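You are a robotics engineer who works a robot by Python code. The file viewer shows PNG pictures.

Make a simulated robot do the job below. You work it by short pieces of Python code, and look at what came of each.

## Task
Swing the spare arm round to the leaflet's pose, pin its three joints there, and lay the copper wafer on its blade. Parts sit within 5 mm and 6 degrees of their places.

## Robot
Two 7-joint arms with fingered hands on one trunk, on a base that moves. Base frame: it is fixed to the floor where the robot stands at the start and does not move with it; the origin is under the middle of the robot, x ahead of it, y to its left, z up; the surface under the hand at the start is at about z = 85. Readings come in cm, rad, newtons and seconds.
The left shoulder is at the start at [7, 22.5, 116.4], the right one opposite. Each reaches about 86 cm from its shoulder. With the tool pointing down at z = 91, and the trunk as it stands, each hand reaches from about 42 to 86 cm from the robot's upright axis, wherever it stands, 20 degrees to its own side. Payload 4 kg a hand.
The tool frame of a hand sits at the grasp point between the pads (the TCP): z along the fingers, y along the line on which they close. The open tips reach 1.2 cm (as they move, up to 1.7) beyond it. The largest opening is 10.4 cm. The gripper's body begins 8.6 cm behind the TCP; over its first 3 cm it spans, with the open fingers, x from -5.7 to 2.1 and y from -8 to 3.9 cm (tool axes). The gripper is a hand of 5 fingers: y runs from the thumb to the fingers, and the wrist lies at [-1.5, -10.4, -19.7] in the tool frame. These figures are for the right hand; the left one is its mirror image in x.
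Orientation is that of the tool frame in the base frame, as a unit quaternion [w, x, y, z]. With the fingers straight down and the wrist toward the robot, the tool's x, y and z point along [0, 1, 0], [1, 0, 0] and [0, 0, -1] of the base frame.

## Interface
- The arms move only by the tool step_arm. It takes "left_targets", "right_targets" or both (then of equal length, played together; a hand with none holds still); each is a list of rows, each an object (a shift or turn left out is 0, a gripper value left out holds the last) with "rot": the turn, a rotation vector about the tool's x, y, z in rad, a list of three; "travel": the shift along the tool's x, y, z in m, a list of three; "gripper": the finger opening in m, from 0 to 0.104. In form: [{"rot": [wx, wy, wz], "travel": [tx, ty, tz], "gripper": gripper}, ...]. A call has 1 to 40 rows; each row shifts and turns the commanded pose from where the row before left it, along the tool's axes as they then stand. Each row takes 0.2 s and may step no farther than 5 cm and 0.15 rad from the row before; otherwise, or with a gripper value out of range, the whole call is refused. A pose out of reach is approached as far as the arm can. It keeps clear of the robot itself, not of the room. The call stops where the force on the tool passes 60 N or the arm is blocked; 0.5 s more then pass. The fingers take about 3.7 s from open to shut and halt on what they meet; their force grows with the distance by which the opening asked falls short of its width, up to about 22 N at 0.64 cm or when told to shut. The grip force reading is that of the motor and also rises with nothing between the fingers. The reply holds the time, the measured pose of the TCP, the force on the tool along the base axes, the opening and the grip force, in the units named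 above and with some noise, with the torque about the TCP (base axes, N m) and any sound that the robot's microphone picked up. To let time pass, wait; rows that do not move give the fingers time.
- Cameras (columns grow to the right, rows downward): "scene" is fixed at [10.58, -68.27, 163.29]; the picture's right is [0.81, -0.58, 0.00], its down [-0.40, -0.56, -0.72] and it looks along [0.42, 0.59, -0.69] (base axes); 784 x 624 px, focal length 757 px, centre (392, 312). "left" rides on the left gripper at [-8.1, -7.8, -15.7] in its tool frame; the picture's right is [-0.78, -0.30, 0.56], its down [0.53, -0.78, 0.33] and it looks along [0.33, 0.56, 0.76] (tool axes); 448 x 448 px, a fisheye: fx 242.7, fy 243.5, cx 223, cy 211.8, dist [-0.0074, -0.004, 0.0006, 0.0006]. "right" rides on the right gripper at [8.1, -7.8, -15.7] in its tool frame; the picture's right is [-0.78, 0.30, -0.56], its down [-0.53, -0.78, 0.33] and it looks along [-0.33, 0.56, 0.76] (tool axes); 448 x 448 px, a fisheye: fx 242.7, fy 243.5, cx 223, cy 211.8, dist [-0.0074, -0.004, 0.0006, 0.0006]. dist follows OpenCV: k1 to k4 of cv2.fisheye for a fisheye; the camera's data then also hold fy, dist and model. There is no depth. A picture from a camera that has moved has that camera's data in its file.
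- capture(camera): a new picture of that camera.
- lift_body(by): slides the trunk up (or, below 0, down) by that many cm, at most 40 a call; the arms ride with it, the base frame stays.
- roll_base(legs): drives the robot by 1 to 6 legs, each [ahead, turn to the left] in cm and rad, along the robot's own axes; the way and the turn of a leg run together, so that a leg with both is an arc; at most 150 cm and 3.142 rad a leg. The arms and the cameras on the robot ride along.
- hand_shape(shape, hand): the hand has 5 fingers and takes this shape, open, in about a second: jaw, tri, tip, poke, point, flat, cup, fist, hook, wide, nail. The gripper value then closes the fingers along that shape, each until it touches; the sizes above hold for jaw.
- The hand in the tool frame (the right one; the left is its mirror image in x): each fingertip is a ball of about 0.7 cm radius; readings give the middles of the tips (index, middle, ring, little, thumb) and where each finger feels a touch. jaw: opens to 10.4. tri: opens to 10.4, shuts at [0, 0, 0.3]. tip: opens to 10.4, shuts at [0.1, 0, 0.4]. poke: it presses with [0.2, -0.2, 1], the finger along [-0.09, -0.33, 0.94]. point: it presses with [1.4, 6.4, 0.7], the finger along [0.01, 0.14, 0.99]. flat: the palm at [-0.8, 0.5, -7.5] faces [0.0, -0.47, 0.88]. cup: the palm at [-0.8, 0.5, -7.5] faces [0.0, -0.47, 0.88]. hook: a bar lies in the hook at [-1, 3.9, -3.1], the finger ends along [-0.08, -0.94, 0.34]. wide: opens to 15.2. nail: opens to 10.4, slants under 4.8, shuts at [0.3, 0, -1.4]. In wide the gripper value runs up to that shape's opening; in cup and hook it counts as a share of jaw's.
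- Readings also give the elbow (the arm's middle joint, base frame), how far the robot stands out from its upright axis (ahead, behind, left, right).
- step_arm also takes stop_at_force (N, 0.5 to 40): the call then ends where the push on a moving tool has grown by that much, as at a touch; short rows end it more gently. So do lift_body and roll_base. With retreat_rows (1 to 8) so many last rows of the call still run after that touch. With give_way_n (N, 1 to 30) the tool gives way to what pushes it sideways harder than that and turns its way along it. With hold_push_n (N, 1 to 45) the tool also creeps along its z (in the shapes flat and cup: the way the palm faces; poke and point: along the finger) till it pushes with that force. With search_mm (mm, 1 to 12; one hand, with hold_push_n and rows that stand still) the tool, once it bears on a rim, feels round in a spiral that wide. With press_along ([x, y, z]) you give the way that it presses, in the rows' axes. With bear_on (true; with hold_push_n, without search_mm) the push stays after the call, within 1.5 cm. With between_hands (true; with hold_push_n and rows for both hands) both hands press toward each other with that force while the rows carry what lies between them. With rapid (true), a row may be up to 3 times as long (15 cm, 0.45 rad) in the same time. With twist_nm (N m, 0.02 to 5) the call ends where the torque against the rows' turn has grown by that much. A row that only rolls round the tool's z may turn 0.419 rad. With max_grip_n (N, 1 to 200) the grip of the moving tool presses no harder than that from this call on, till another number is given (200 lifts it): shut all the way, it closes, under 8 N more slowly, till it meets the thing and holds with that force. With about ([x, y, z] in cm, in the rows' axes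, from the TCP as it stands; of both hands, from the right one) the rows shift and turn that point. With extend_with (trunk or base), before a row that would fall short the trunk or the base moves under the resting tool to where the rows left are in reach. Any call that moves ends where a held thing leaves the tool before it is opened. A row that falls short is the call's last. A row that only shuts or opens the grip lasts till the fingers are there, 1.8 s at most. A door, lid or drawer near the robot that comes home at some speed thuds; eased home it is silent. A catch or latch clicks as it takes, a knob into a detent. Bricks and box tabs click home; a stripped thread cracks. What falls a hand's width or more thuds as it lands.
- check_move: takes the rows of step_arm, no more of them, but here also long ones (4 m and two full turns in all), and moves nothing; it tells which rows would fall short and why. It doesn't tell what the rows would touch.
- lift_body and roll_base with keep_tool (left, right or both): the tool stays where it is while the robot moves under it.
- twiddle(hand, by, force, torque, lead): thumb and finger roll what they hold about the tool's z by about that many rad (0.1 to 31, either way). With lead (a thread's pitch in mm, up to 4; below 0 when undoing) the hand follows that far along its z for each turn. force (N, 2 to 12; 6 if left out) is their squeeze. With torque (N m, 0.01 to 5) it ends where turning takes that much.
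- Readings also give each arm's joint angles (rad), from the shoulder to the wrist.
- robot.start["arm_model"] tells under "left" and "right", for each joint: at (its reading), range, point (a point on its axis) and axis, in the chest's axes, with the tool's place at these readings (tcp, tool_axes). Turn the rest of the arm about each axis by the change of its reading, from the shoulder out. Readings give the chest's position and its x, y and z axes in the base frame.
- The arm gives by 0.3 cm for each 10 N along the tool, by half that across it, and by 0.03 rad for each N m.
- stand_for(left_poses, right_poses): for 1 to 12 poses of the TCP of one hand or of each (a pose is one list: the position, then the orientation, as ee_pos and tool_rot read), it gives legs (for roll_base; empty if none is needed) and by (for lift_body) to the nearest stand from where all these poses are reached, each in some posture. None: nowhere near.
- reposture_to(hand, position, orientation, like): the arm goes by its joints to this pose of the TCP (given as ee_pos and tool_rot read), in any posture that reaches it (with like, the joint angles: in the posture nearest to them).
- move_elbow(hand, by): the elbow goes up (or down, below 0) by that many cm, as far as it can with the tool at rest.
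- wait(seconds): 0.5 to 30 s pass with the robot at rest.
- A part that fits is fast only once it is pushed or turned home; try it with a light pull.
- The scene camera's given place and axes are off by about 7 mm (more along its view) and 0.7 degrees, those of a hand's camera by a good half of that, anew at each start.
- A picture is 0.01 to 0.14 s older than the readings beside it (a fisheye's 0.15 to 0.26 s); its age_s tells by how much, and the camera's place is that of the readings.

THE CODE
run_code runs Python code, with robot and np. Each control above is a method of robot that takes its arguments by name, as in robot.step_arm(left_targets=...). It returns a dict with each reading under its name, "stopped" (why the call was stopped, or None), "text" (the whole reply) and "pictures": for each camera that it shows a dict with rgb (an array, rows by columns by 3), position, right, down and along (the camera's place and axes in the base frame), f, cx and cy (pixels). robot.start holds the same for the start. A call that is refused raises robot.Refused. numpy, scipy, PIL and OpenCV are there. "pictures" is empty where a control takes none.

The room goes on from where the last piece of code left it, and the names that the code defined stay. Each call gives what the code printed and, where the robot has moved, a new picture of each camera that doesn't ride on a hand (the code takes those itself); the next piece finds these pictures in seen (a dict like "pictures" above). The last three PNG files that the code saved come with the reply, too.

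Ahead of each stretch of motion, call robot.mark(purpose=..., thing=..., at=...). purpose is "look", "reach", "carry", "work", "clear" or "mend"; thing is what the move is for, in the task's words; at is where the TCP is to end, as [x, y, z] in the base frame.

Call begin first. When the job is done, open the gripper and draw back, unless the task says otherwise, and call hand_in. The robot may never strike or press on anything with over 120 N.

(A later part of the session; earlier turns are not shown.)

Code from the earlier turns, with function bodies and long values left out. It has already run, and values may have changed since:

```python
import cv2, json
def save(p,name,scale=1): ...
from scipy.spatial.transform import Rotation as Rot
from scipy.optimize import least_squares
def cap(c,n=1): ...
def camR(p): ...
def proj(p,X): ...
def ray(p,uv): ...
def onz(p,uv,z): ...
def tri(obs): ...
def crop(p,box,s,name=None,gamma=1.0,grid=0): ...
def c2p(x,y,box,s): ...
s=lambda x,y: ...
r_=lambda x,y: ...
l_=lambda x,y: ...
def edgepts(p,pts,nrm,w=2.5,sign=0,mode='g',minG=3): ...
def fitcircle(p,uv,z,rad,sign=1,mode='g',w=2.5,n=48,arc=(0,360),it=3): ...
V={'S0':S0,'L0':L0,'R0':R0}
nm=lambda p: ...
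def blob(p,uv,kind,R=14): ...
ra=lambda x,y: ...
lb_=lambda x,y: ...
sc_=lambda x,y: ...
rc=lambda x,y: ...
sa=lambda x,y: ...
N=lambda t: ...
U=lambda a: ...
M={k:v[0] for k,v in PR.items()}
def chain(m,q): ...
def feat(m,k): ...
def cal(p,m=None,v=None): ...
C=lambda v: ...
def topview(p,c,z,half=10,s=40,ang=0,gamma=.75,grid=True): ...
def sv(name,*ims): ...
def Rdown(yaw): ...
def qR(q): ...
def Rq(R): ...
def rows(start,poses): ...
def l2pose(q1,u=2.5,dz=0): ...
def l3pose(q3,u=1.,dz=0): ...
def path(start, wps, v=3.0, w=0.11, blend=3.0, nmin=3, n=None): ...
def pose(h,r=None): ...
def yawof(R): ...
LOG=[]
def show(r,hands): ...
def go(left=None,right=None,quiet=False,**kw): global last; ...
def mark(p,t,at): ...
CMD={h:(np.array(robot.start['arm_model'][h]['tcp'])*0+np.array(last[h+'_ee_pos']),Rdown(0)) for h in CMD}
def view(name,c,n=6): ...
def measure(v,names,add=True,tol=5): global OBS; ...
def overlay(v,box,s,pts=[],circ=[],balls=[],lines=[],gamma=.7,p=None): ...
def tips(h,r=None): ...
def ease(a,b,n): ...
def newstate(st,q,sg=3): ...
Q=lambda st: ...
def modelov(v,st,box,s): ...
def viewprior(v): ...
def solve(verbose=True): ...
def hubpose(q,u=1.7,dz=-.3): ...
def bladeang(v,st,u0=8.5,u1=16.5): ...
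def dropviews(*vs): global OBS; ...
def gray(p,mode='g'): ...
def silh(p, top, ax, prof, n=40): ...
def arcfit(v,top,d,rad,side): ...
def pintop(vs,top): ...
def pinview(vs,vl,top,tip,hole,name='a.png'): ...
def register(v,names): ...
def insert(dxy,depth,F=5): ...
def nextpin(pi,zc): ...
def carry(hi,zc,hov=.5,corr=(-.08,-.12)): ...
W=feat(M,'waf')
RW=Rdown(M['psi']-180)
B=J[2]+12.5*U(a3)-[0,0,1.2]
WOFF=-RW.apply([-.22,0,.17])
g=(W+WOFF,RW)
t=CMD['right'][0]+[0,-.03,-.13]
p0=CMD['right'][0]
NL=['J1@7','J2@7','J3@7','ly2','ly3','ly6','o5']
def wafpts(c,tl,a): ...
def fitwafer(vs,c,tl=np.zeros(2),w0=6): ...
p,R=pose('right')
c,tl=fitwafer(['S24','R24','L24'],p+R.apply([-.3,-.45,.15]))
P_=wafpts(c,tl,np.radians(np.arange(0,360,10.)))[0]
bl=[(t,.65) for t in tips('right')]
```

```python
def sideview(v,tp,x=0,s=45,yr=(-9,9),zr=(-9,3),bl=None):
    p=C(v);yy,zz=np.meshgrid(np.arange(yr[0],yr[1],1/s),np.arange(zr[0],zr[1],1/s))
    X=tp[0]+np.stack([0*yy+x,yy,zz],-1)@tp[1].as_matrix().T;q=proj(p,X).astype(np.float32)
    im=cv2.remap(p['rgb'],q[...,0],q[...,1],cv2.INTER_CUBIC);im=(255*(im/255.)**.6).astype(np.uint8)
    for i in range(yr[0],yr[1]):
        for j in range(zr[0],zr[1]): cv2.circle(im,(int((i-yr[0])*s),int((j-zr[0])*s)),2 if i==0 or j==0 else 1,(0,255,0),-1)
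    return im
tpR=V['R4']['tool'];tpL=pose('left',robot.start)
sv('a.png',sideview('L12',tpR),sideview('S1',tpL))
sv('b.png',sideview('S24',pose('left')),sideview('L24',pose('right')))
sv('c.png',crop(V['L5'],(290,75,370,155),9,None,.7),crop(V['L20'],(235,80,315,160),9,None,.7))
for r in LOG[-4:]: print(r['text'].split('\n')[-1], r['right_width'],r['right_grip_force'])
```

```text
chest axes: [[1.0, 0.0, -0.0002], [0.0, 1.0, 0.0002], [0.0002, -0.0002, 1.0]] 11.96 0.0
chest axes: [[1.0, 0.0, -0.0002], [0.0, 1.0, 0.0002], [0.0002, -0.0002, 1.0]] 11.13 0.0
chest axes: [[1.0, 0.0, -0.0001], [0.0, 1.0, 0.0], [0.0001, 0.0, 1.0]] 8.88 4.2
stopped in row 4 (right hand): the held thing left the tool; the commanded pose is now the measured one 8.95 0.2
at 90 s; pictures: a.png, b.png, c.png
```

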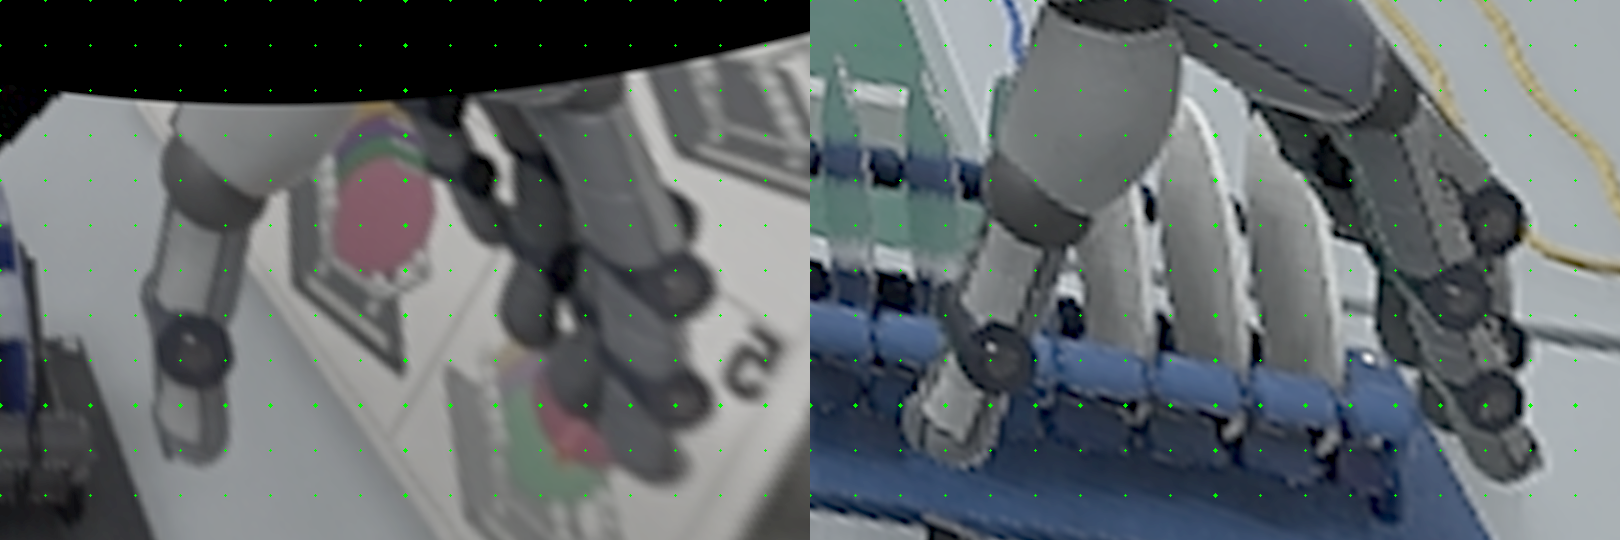

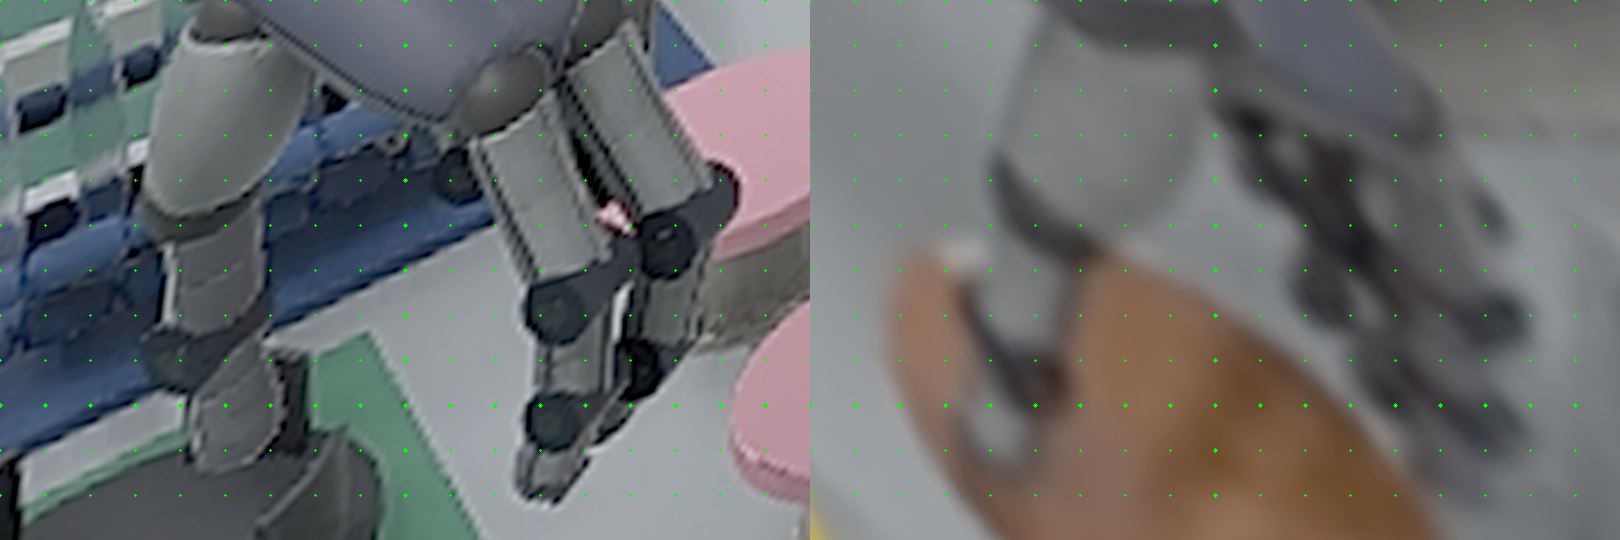

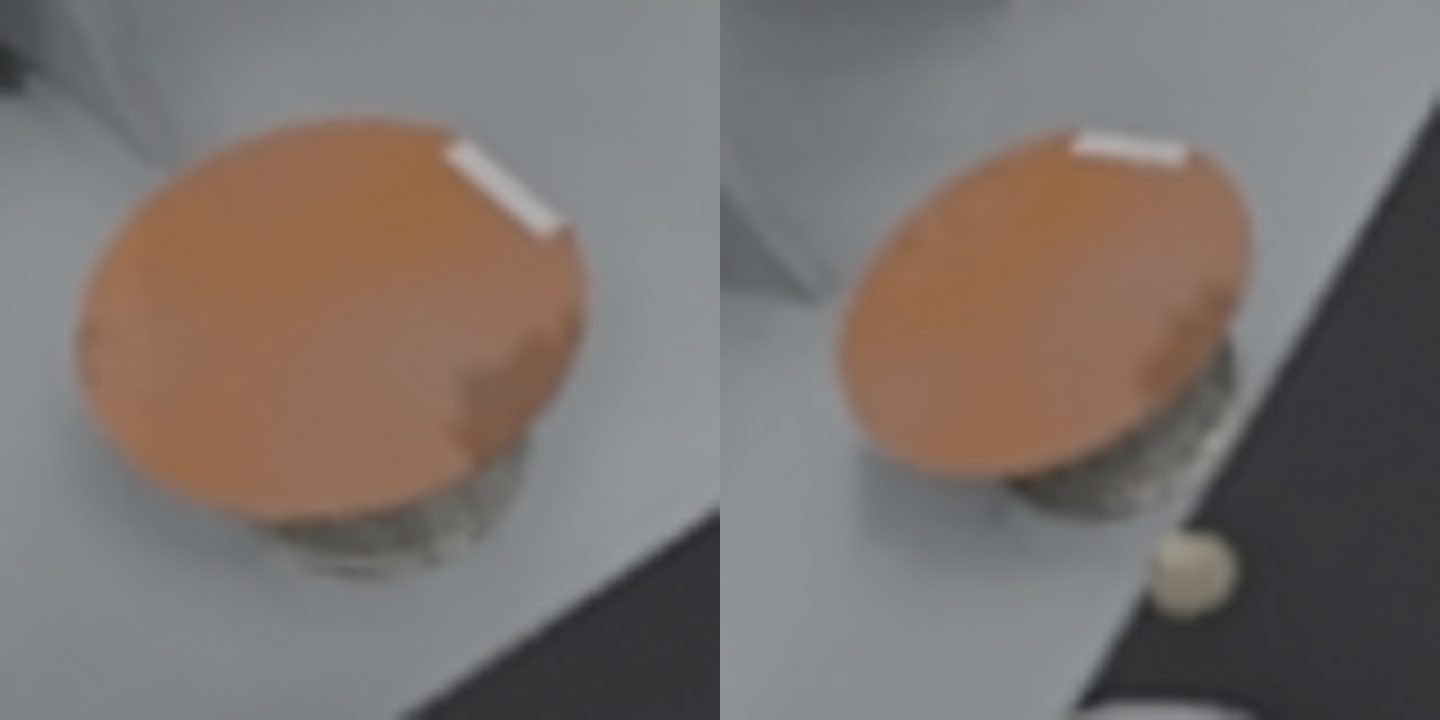

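```python
tp=V['R22']['tool'];tt=lambda X:tp[1].inv().apply(X-tp[0])
for k,o in {'IP':[('S22',[544.8,488.5]),('R22',[212,331.5]),('L22',[269,104.5])],'MCP':[('S22',[559,467]),('R22',[243,308]),('L22',[257,96])]}.items():
    X,e=tri([(C(v),np.array(u,float)) for v,u in o]);print(k,tt(X),e)
sv('a.png',crop(V['R22'],(175,260,295,360),8,None,.6,20),crop(V['S22'],(520,450,590,516),12,None,.6,20)[:792].repeat(1,0)[np.r_[0:792,[791]*8]])
sv('b.png',crop(V['R22'],(220,160,300,230),10,None,.6,20),crop(V['L22'],(210,70,280,126),12,None,.6,20)[np.r_[0:672,[671]*28]])
sv('c.png',crop(V['L12'],(260,0,390,80),10,None,.6,20))
```

```text
IP [ 0.029 -5.85  -1.882] [array([-1. ,  0.5]), array([ 0. , -1.1]), array([-0.2, -0.2])]
MCP [ 0.231 -4.412 -5.103] [array([-0.2, -0. ]), array([2.6, 1.4]), array([-0.2,  0.7])]
at 90 s; pictures: a.png, b.png, c.png
```

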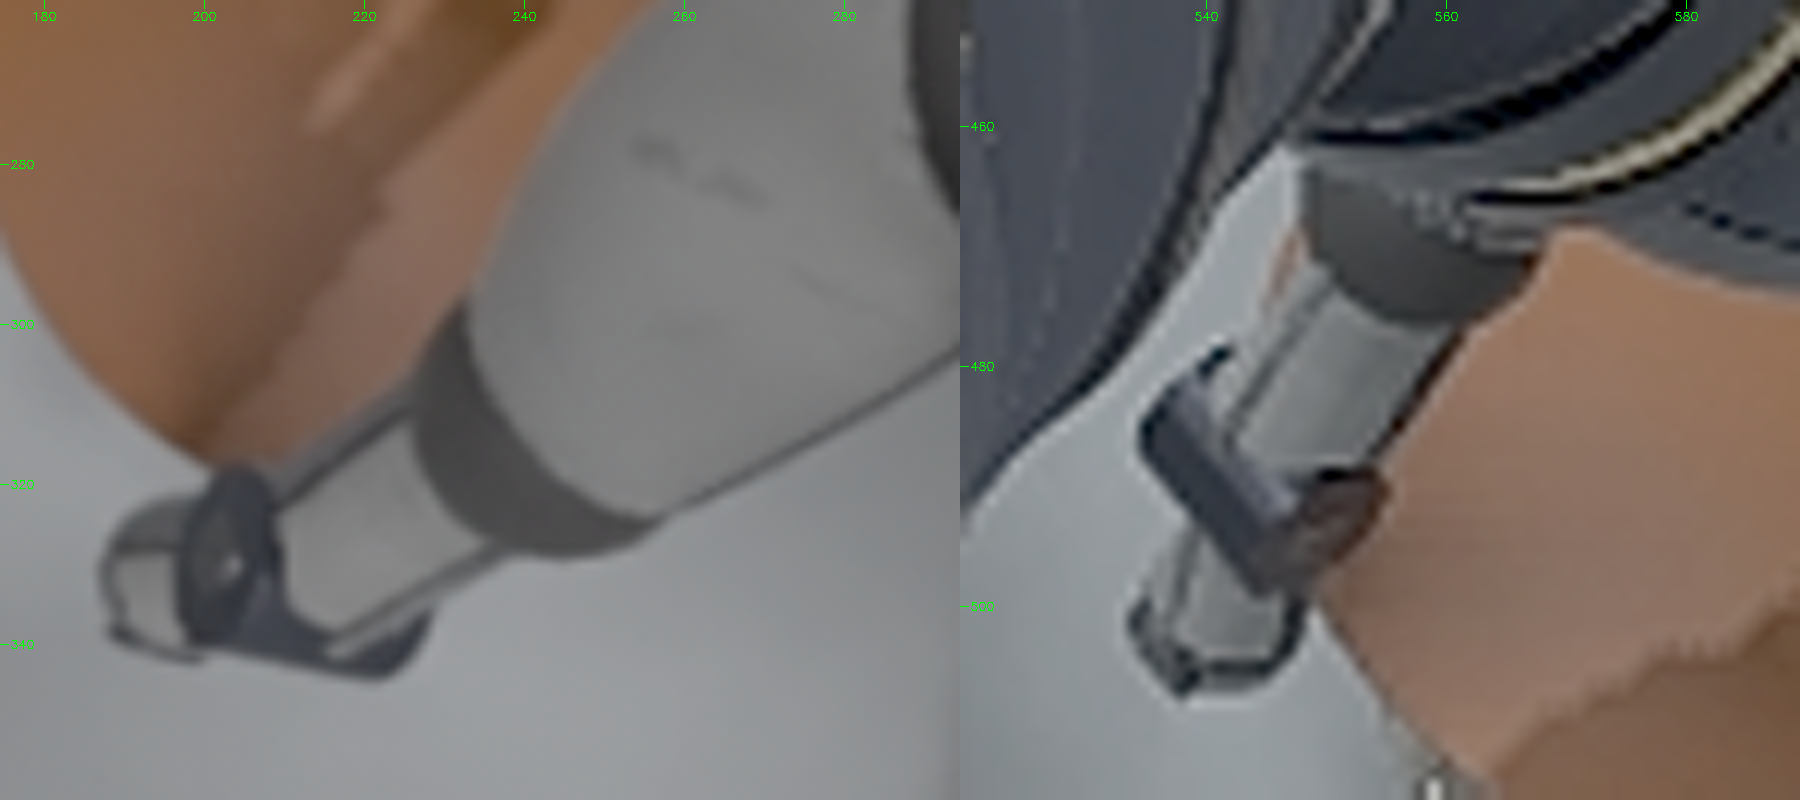

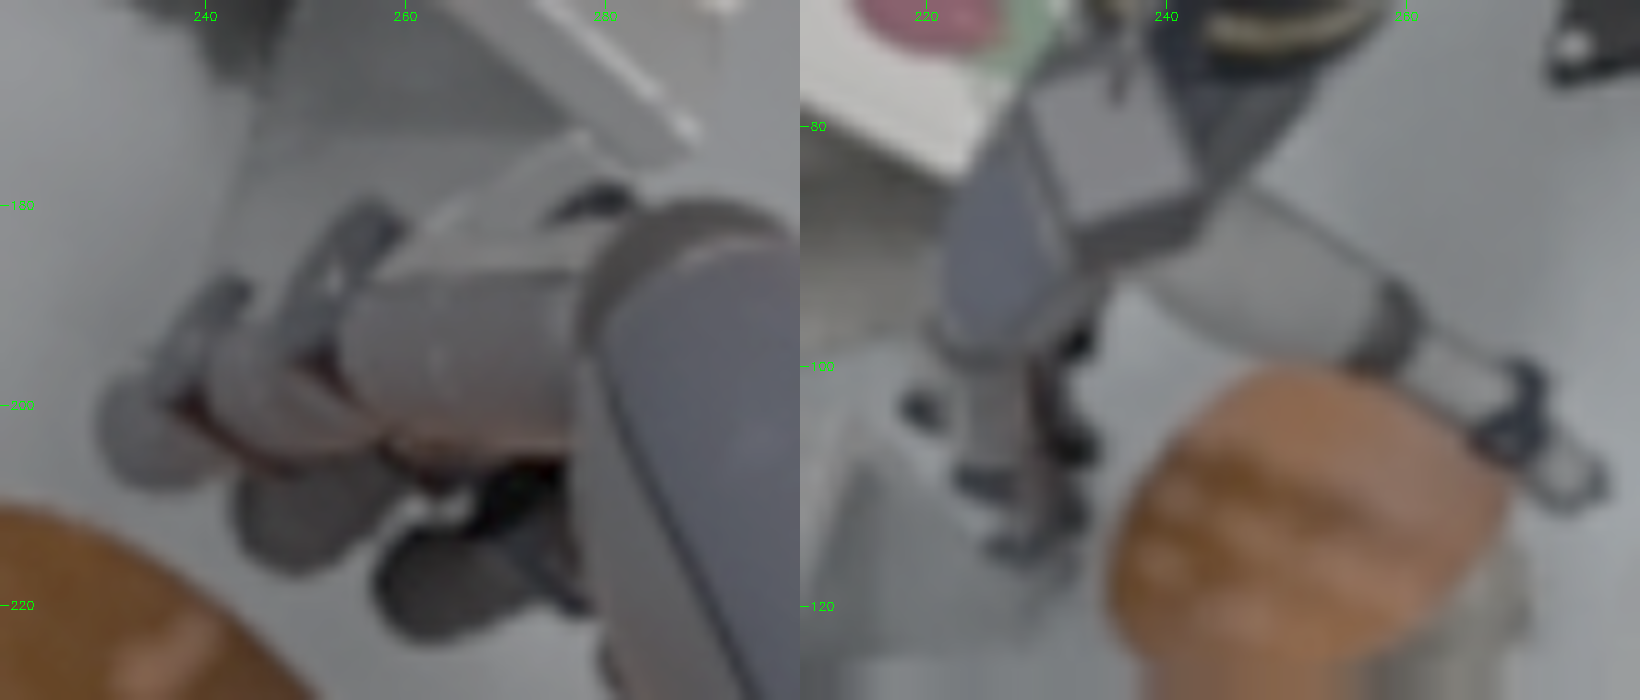

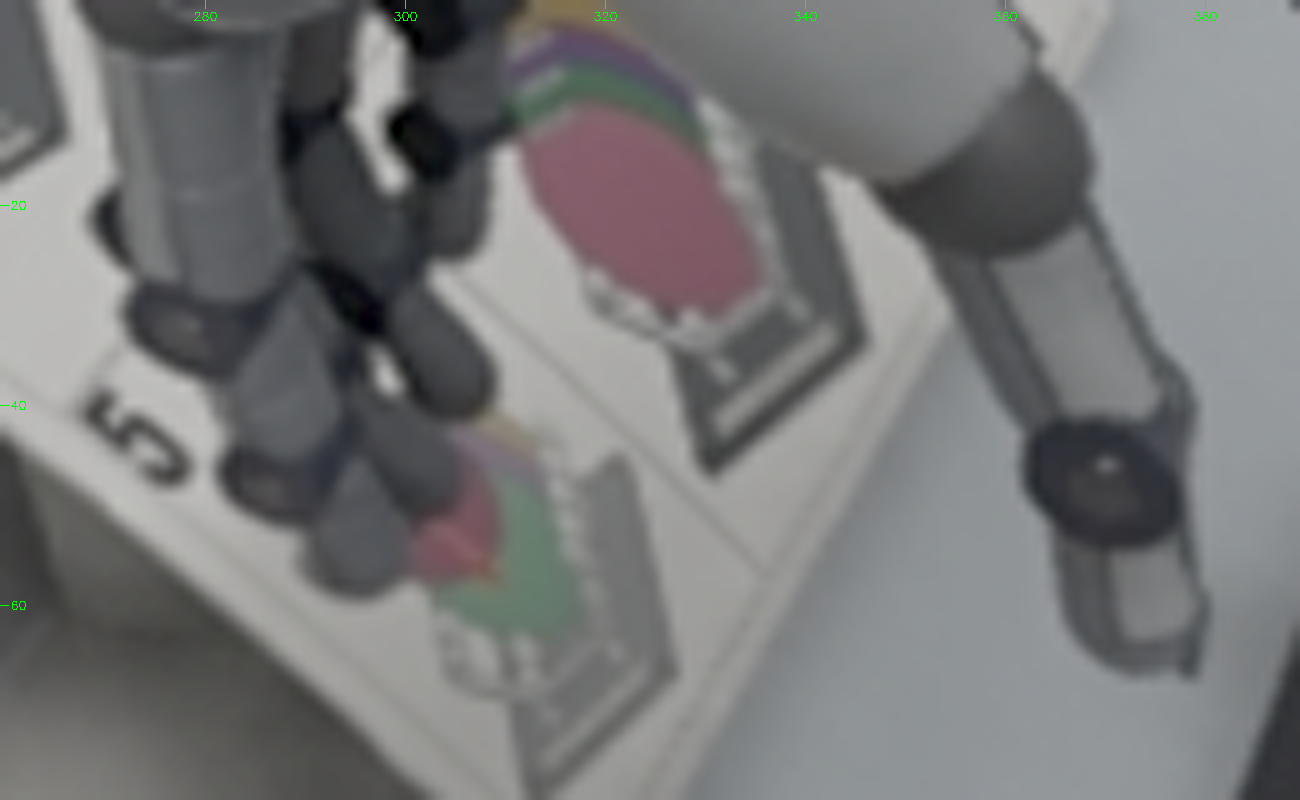

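```python
def wafer_flat(v,c,reg=True,z=None):
    p=C(v) if reg else cal(V[v],M,None);a=np.radians(np.arange(285,585,4.));tl=np.zeros(2)
    for w in (6,3,2):
        q=proj(p,wafpts(c,tl,a)[0]);T=proj(p,wafpts(c,tl,a+.001)[0])-q;n=np.c_[T[:,1],-T[:,0]];n/=np.linalg.norm(n,axis=1)[:,None];n*=np.sign(np.sum(n*(q-q.mean(0)),1))[:,None]
        e,ok=edgepts(p,q,n,w,-1,'rb',minG=10)
        f=least_squares(lambda x:np.r_[np.sum((proj(p,wafpts(x,tl,a[ok])[0])-e[ok])*n[ok],1),[0 if z is None else (x[2]-z)*3]*40],c,loss='cauchy',f_scale=.5 if w<5 else 1.5);c=f.x
    return c
def intool(v,c): tp=V[v]['tool'];return tp[1].inv().apply(wafer_flat(v,c,False)-tp[0])
W2=wafer_flat('S24',np.array([55.55,-41.85,W[2]]),z=W[2]);print(W2)
print('in tool: R22',intool('R22',W),'R23',intool('R23',W),'R24',intool('R24',W2))
RW2=RW*Rot.from_rotvec([np.radians(-2.5),0,0]);print('thumb dz',RW2.apply([0,-5,0])[2])
WT=np.array([-.3,0.1,-.65]);g=W2-RW2.apply(WT)
print(g,robot.check_move(right_targets=rows(CMD['right'],[(g,RW2)]))['text'])
mark('mend','copper wafer',g)
p0=CMD['right'][0]
r=go(right=[(p0,CMD['right'][1],12.)]+path(CMD['right'],[(np.r_[g[:2],p0[2]+.2],RW2),(g,RW2)],v=.8,blend=.4))
view('S25','scene');view('R25','right')
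print('scene',wafer_flat('S25',W2,z=W[2]),'in tool',intool('R25',W2))
bl=[(t,.65) for t in tips('right')]
sv('a.png',overlay('R25',(110,170,310,370),4,circ=[(W2,5)],balls=bl),overlay('S25',(510,400,670,560),5,circ=[(W2,5)],balls=bl))
sv('b.png',topview(C('S25'),W2,W2[2],6,60,M['psi']+90))
```

```text
[ 55.579 -41.879  89.45 ]
in tool: R22 [-0.336 -0.118  0.369] R23 [-0.336 -0.37   0.29 ] R24 [-0.38  -1.201  1.008]
thumb dz -0.21809693682667994
[ 55.587 -41.57   88.796] every row is in reach
right fingertips at the last pose, as now bent (base frame): [[60.4, -42.3, 88.7], [60.0, -44.0, 88.7], [59.6, -45.5, 89.1], [59.1, -47.0, 90.7], [50.4, -40.2, 88.3]]
time: 92.7
right_ee_pos: [55.45, -41.58, 89.03]
right_tool_rot: [0.016, 0.793, 0.609, 0.013]
right_wrist_force: [-0.4, -0.2, -0.3]
right_torque: [0.02, 0.0, -0.01]
right_width: 11.92
right_grip_force: 0.1
right_shape: wide
right_fingertips: [[0.61, 6.71, -0.24], [-1.17, 6.6, -0.09], [-2.76, 6.81, -0.37], [-4.27, 6.59, -2.54], [-0.06, -6.8, -0.31]]
right_joint angles: [-0.855, 2.108, 0.33, 1.838, 0.899, -0.592, 1.452]
right_elbow: [21.2, -50.7, 126.33]
right joints allow a turn about the tool's z of: [1.745, -1.92]
chest position: [-0.07, 0.08, 116.45]
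right err [-0.137 -0.01   0.234] [0.098 0.117 0.104] stopped None
scene [ 55.574 -41.865  89.455] in tool [-0.247  0.095 -0.245]
at 93 s; pictures: scene, a.png, b.png
```

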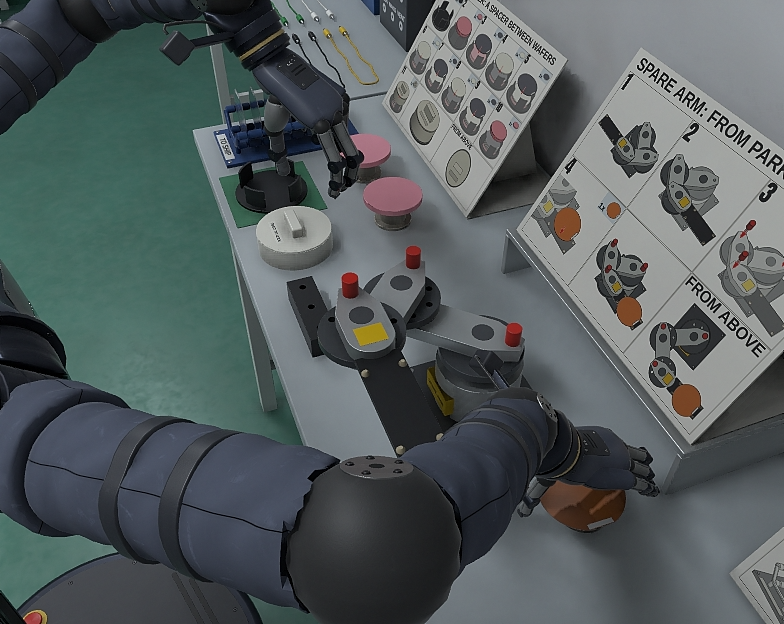

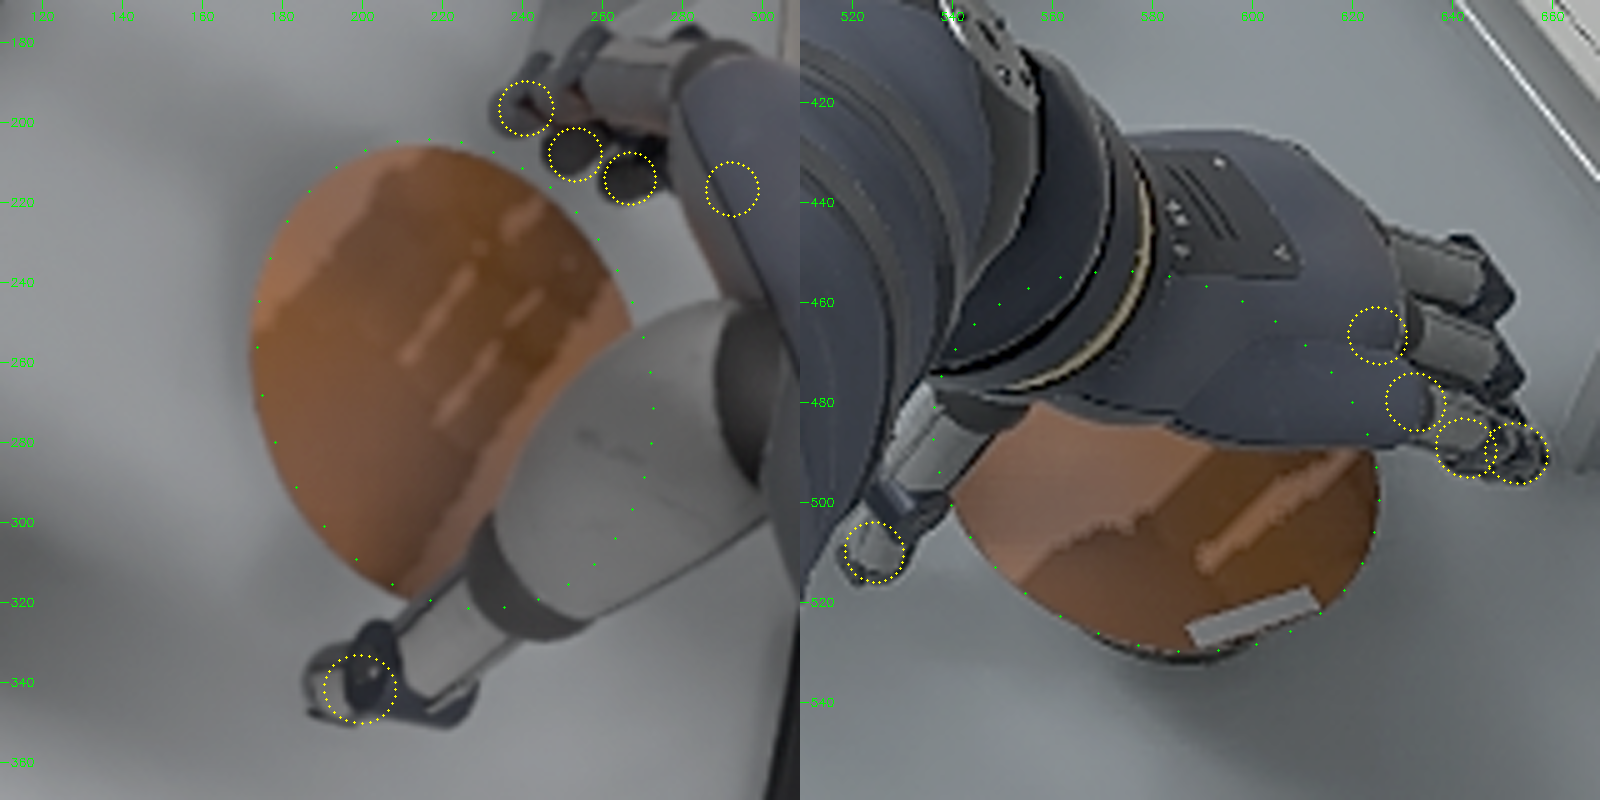

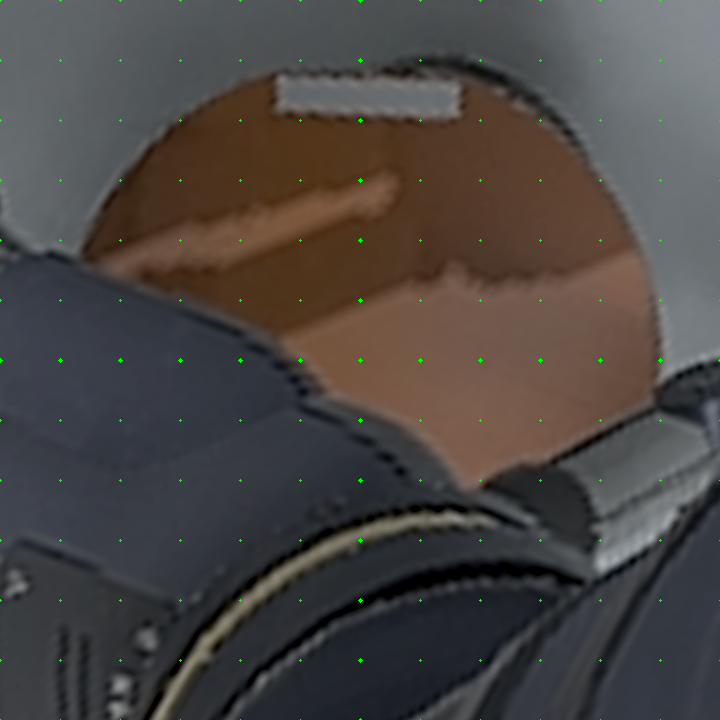

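```python
t=CMD['right'][0]+[0.03,0.03,-.33]
r=go(right=[(t,RW2,11.2),(t,RW2,9.6)],max_grip_n=4)
view('S26','scene');view('R26','right')
print('scene',wafer_flat('S26',W2,z=W[2]),'in tool',intool('R26',W2))
bl=[(t,.65) for t in tips('right')]
sv('a.png',overlay('R26',(110,170,310,370),4,circ=[(W2,5)],balls=bl),overlay('S26',(510,400,670,560),5,circ=[(W2,5)],balls=bl))
```

```text
time: 94.1
right_ee_pos: [55.66, -41.54, 88.47]
right_tool_rot: [0.016, 0.793, 0.609, 0.013]
right_wrist_force: [0.3, 0.7, 2.5]
right_torque: [0.02, 0.03, -0.01]
right_width: 10.16
right_grip_force: 3.8
right_shape: wide
right_fingertips: [[0.73, 5.88, 0.15], [-1.08, 5.61, 0.39], [-2.73, 5.27, -0.02], [-4.28, 5.24, -1.63], [0.06, -5.66, 0.23]]
right_touch: [[0.69, 5.13, -0.76], -, -, -, [0.09, -4.78, -1.06]]
right_joint angles: [-0.866, 2.107, 0.337, 1.836, 0.887, -0.592, 1.463]
right_elbow: [21.64, -50.61, 126.49]
right joints allow a turn about the tool's z of: [1.571, -1.745]
chest position: [-0.11, 0.1, 116.46]
right err [0.043 0.    0.004] [0.098 0.117 0.104] stopped None
scene [ 55.687 -41.901  89.456] in tool [-0.47  -0.091 -1.225]
at 94 s; pictures: scene, a.png
```

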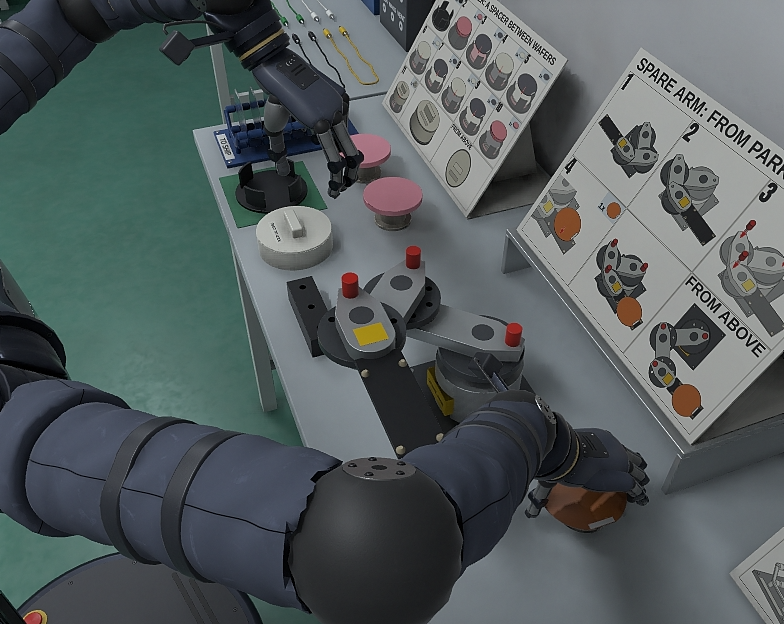

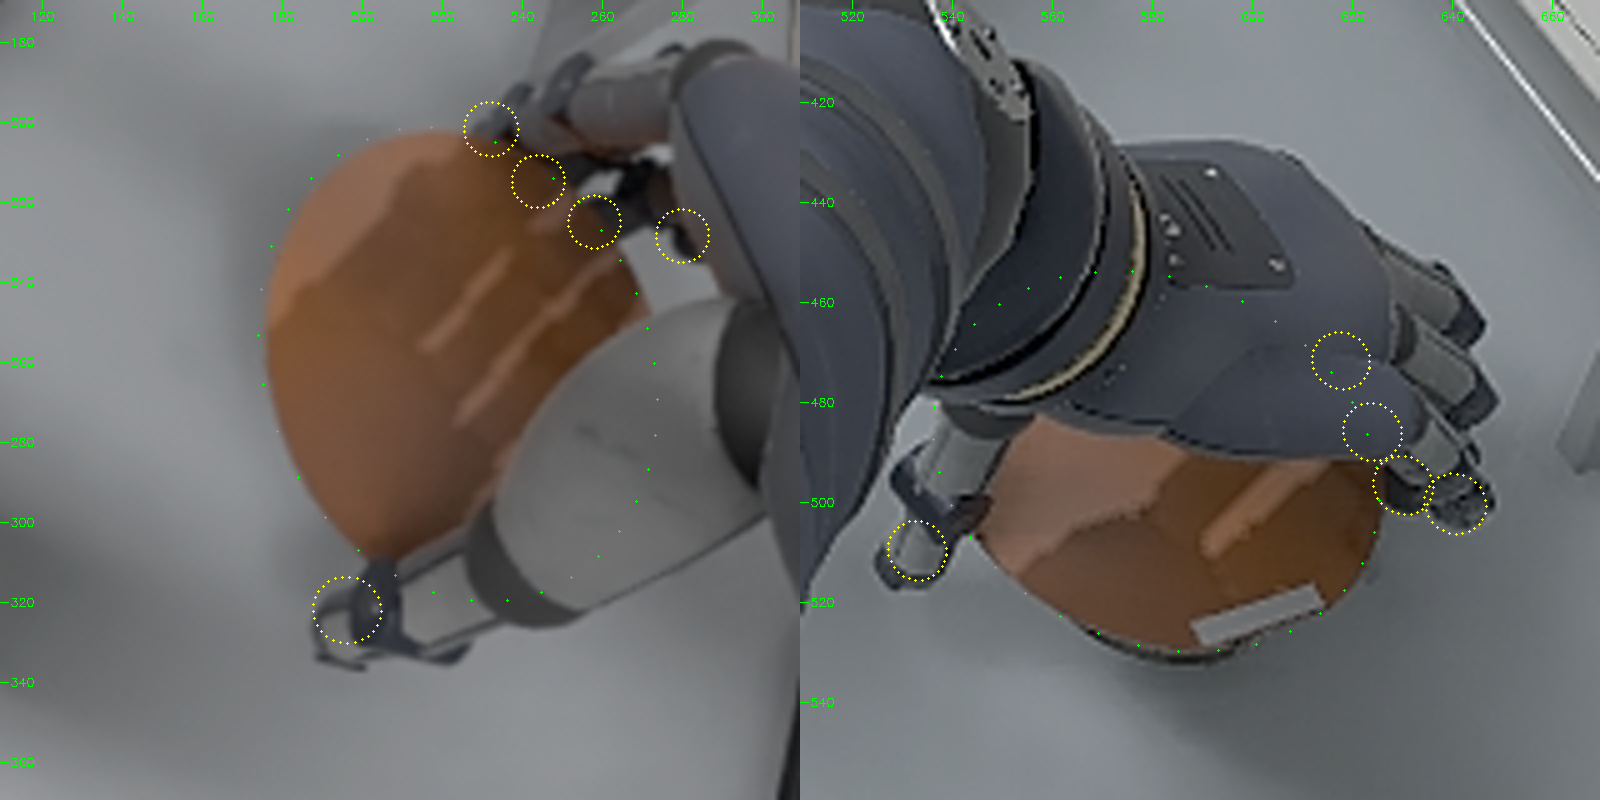

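```python
r=go(right=[(t,RW2,8.5)],max_grip_n=5)
view('S27','scene');view('R27','right')
print('scene',wafer_flat('S27',W2,z=W[2]),'in tool',intool('R27',W2))
bl=[(t_,.65) for t_ in tips('right')]
sv('a.png',overlay('R27',(110,170,310,370),4,circ=[(W2,5)],balls=bl),overlay('S27',(510,400,670,560),5,circ=[(W2,5)],balls=bl))
```

```text
time: 94.4
right_ee_pos: [55.66, -41.52, 88.51]
right_tool_rot: [0.016, 0.793, 0.609, 0.013]
right_wrist_force: [0.4, 0.8, 2.9]
right_mean force: [-0.01, 0.29, 2.68]
right_torque: [0.03, 0.01, -0.04]
right_width: 9.94
right_grip_force: 5.1
right_shape: wide
right_fingertips: [[0.65, 6.03, 0.21], [-1.13, 5.51, 0.4], [-2.73, 5.27, -0.02], [-4.28, 5.24, -1.63], [0.06, -5.66, 0.23]]
right_touch: [[0.56, 5.14, -0.75], -, -, -, [0.19, -4.67, -1.08]]
right_joint angles: [-0.864, 2.107, 0.337, 1.836, 0.887, -0.592, 1.461]
right_elbow: [21.64, -50.61, 126.49]
right joints allow a turn about the tool's z of: [1.571, -1.745]
chest position: [-0.11, 0.11, 116.46]
right err [0.043 0.02  0.044] [0.098 0.117 0.104] stopped None
scene [ 55.726 -41.918  89.457] in tool [-0.5    0.003 -1.099]
at 94 s; pictures: scene, a.png
```

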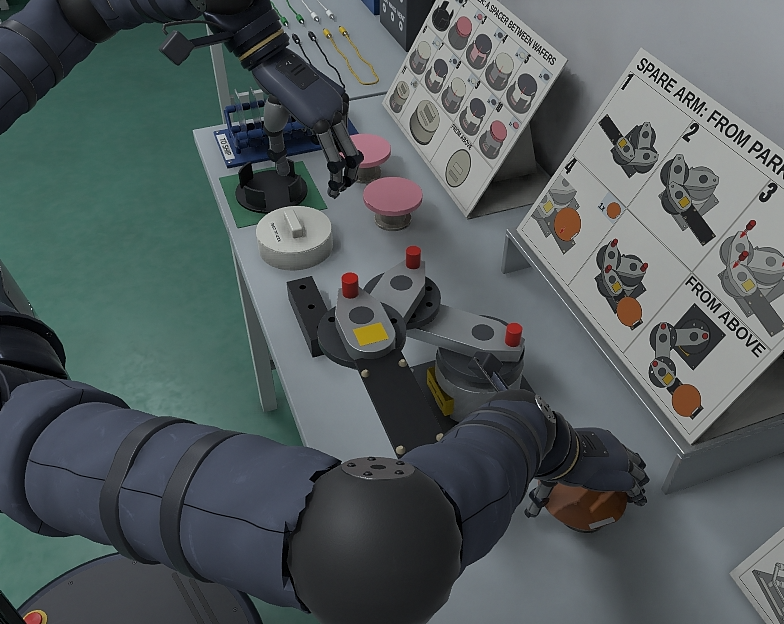

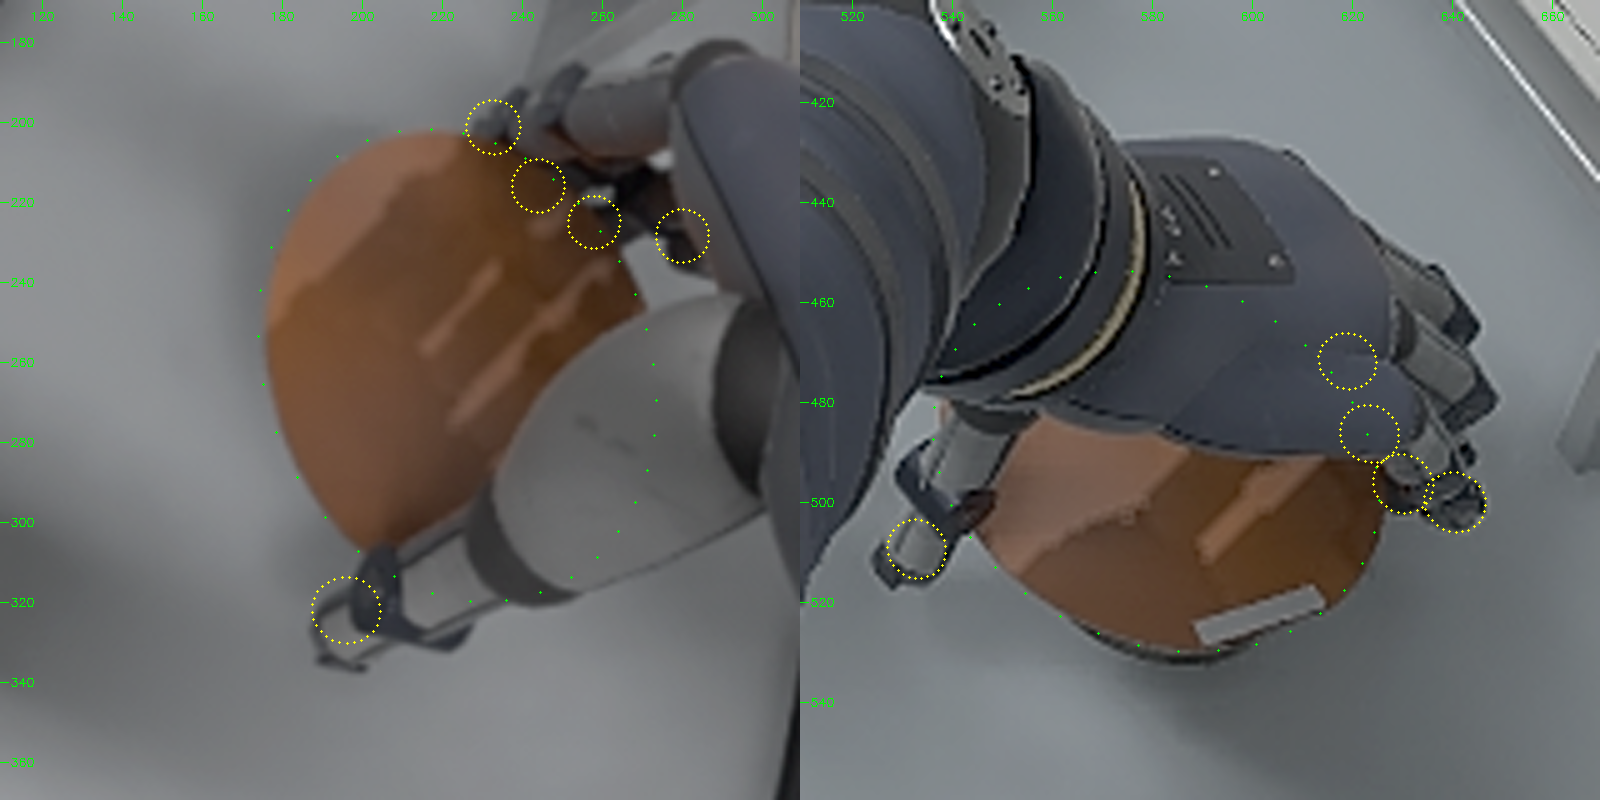

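```python
mark('carry','copper wafer',B+WOFF)
p0=CMD['right'][0]
r=go(right=[(p0+[0,0,.2],RW2),(p0+[0.05,0,.4],RW2),(p0+[.3,-.08,.55],RW2)])
view('S28','scene',2);view('R28','right',2)
print('scene',wafer_flat('S28',W2),'in tool',intool('R28',W2+[.3,0,.5]))
last=r=robot.wait(seconds=.6);show(r,['right'])
view('S29','scene');view('R29','right');view('L29','left')
print('scene',wafer_flat('S29',W2),'in tool',intool('R29',W2+[.3,0,.5]))
bl=[(t_,.65) for t_ in tips('right')]
sv('a.png',overlay('R29',(110,170,310,370),4,balls=bl),overlay('S29',(510,400,670,560),5,circ=[(W2,5)],balls=bl))
sv('b.png',overlay('L29',(200,75,300,145),12))
```

```text
time: 95.3
right_ee_pos: [55.94, -41.65, 89.16]
right_tool_rot: [0.017, 0.794, 0.608, 0.012]
right_wrist_force: [0.0, 0.0, 0.4]
right_torque: [0.0, 0.03, -0.01]
right_width: 9.94
right_grip_force: 5.8
right_shape: wide
right_fingertips: [[0.62, 5.94, 0.25], [-1.14, 5.66, 0.41], [-2.73, 5.27, -0.02], [-4.28, 5.24, -1.63], [-0.06, -5.63, 0.36]]
right_touch: [[0.52, 5.19, -0.42], [-1.12, 5.22, -0.39], -, -, [0.1, -4.74, -0.83]]
right_joint angles: [-0.853, 2.115, 0.332, 1.827, 0.913, -0.586, 1.443]
right_elbow: [21.53, -50.4, 126.75]
right joints allow a turn about the tool's z of: [1.745, -0.349]
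chest position: [-0.07, 0.07, 116.45]
right err [ 0.023 -0.03   0.144] [-0.059  0.138 -0.06 ] stopped None
scene [ 55.724 -42.233  90.268] in tool [-0.509  0.2   -0.253]
time: 95.9
right_ee_pos: [55.94, -41.62, 89.16]
right_tool_rot: [0.017, 0.794, 0.608, 0.012]
right_wrist_force: [0.3, -0.2, 0.0]
right_mean force: [0.16, 0.27, 0.13]
right_torque: [0.01, 0.0, 0.03]
right_width: 9.94
right_grip_force: 5.4
right_shape: wide
right_fingertips: [[0.62, 5.94, 0.25], [-1.14, 5.66, 0.41], [-2.73, 5.27, -0.02], [-4.28, 5.24, -1.63], [-0.06, -5.63, 0.36]]
right_touch: [[0.59, 5.26, -0.39], [-1.1, 5.21, -0.42], -, -, [0.1, -4.74, -0.94]]
right_joint angles: [-0.855, 2.115, 0.332, 1.827, 0.913, -0.586, 1.443]
right_elbow: [21.59, -50.22, 126.7]
chest position: [-0.07, 0.07, 116.45]
scene [ 55.709 -42.237  90.573] in tool [-0.561  0.292  0.043]
at 96 s; pictures: scene, a.png, b.png
```

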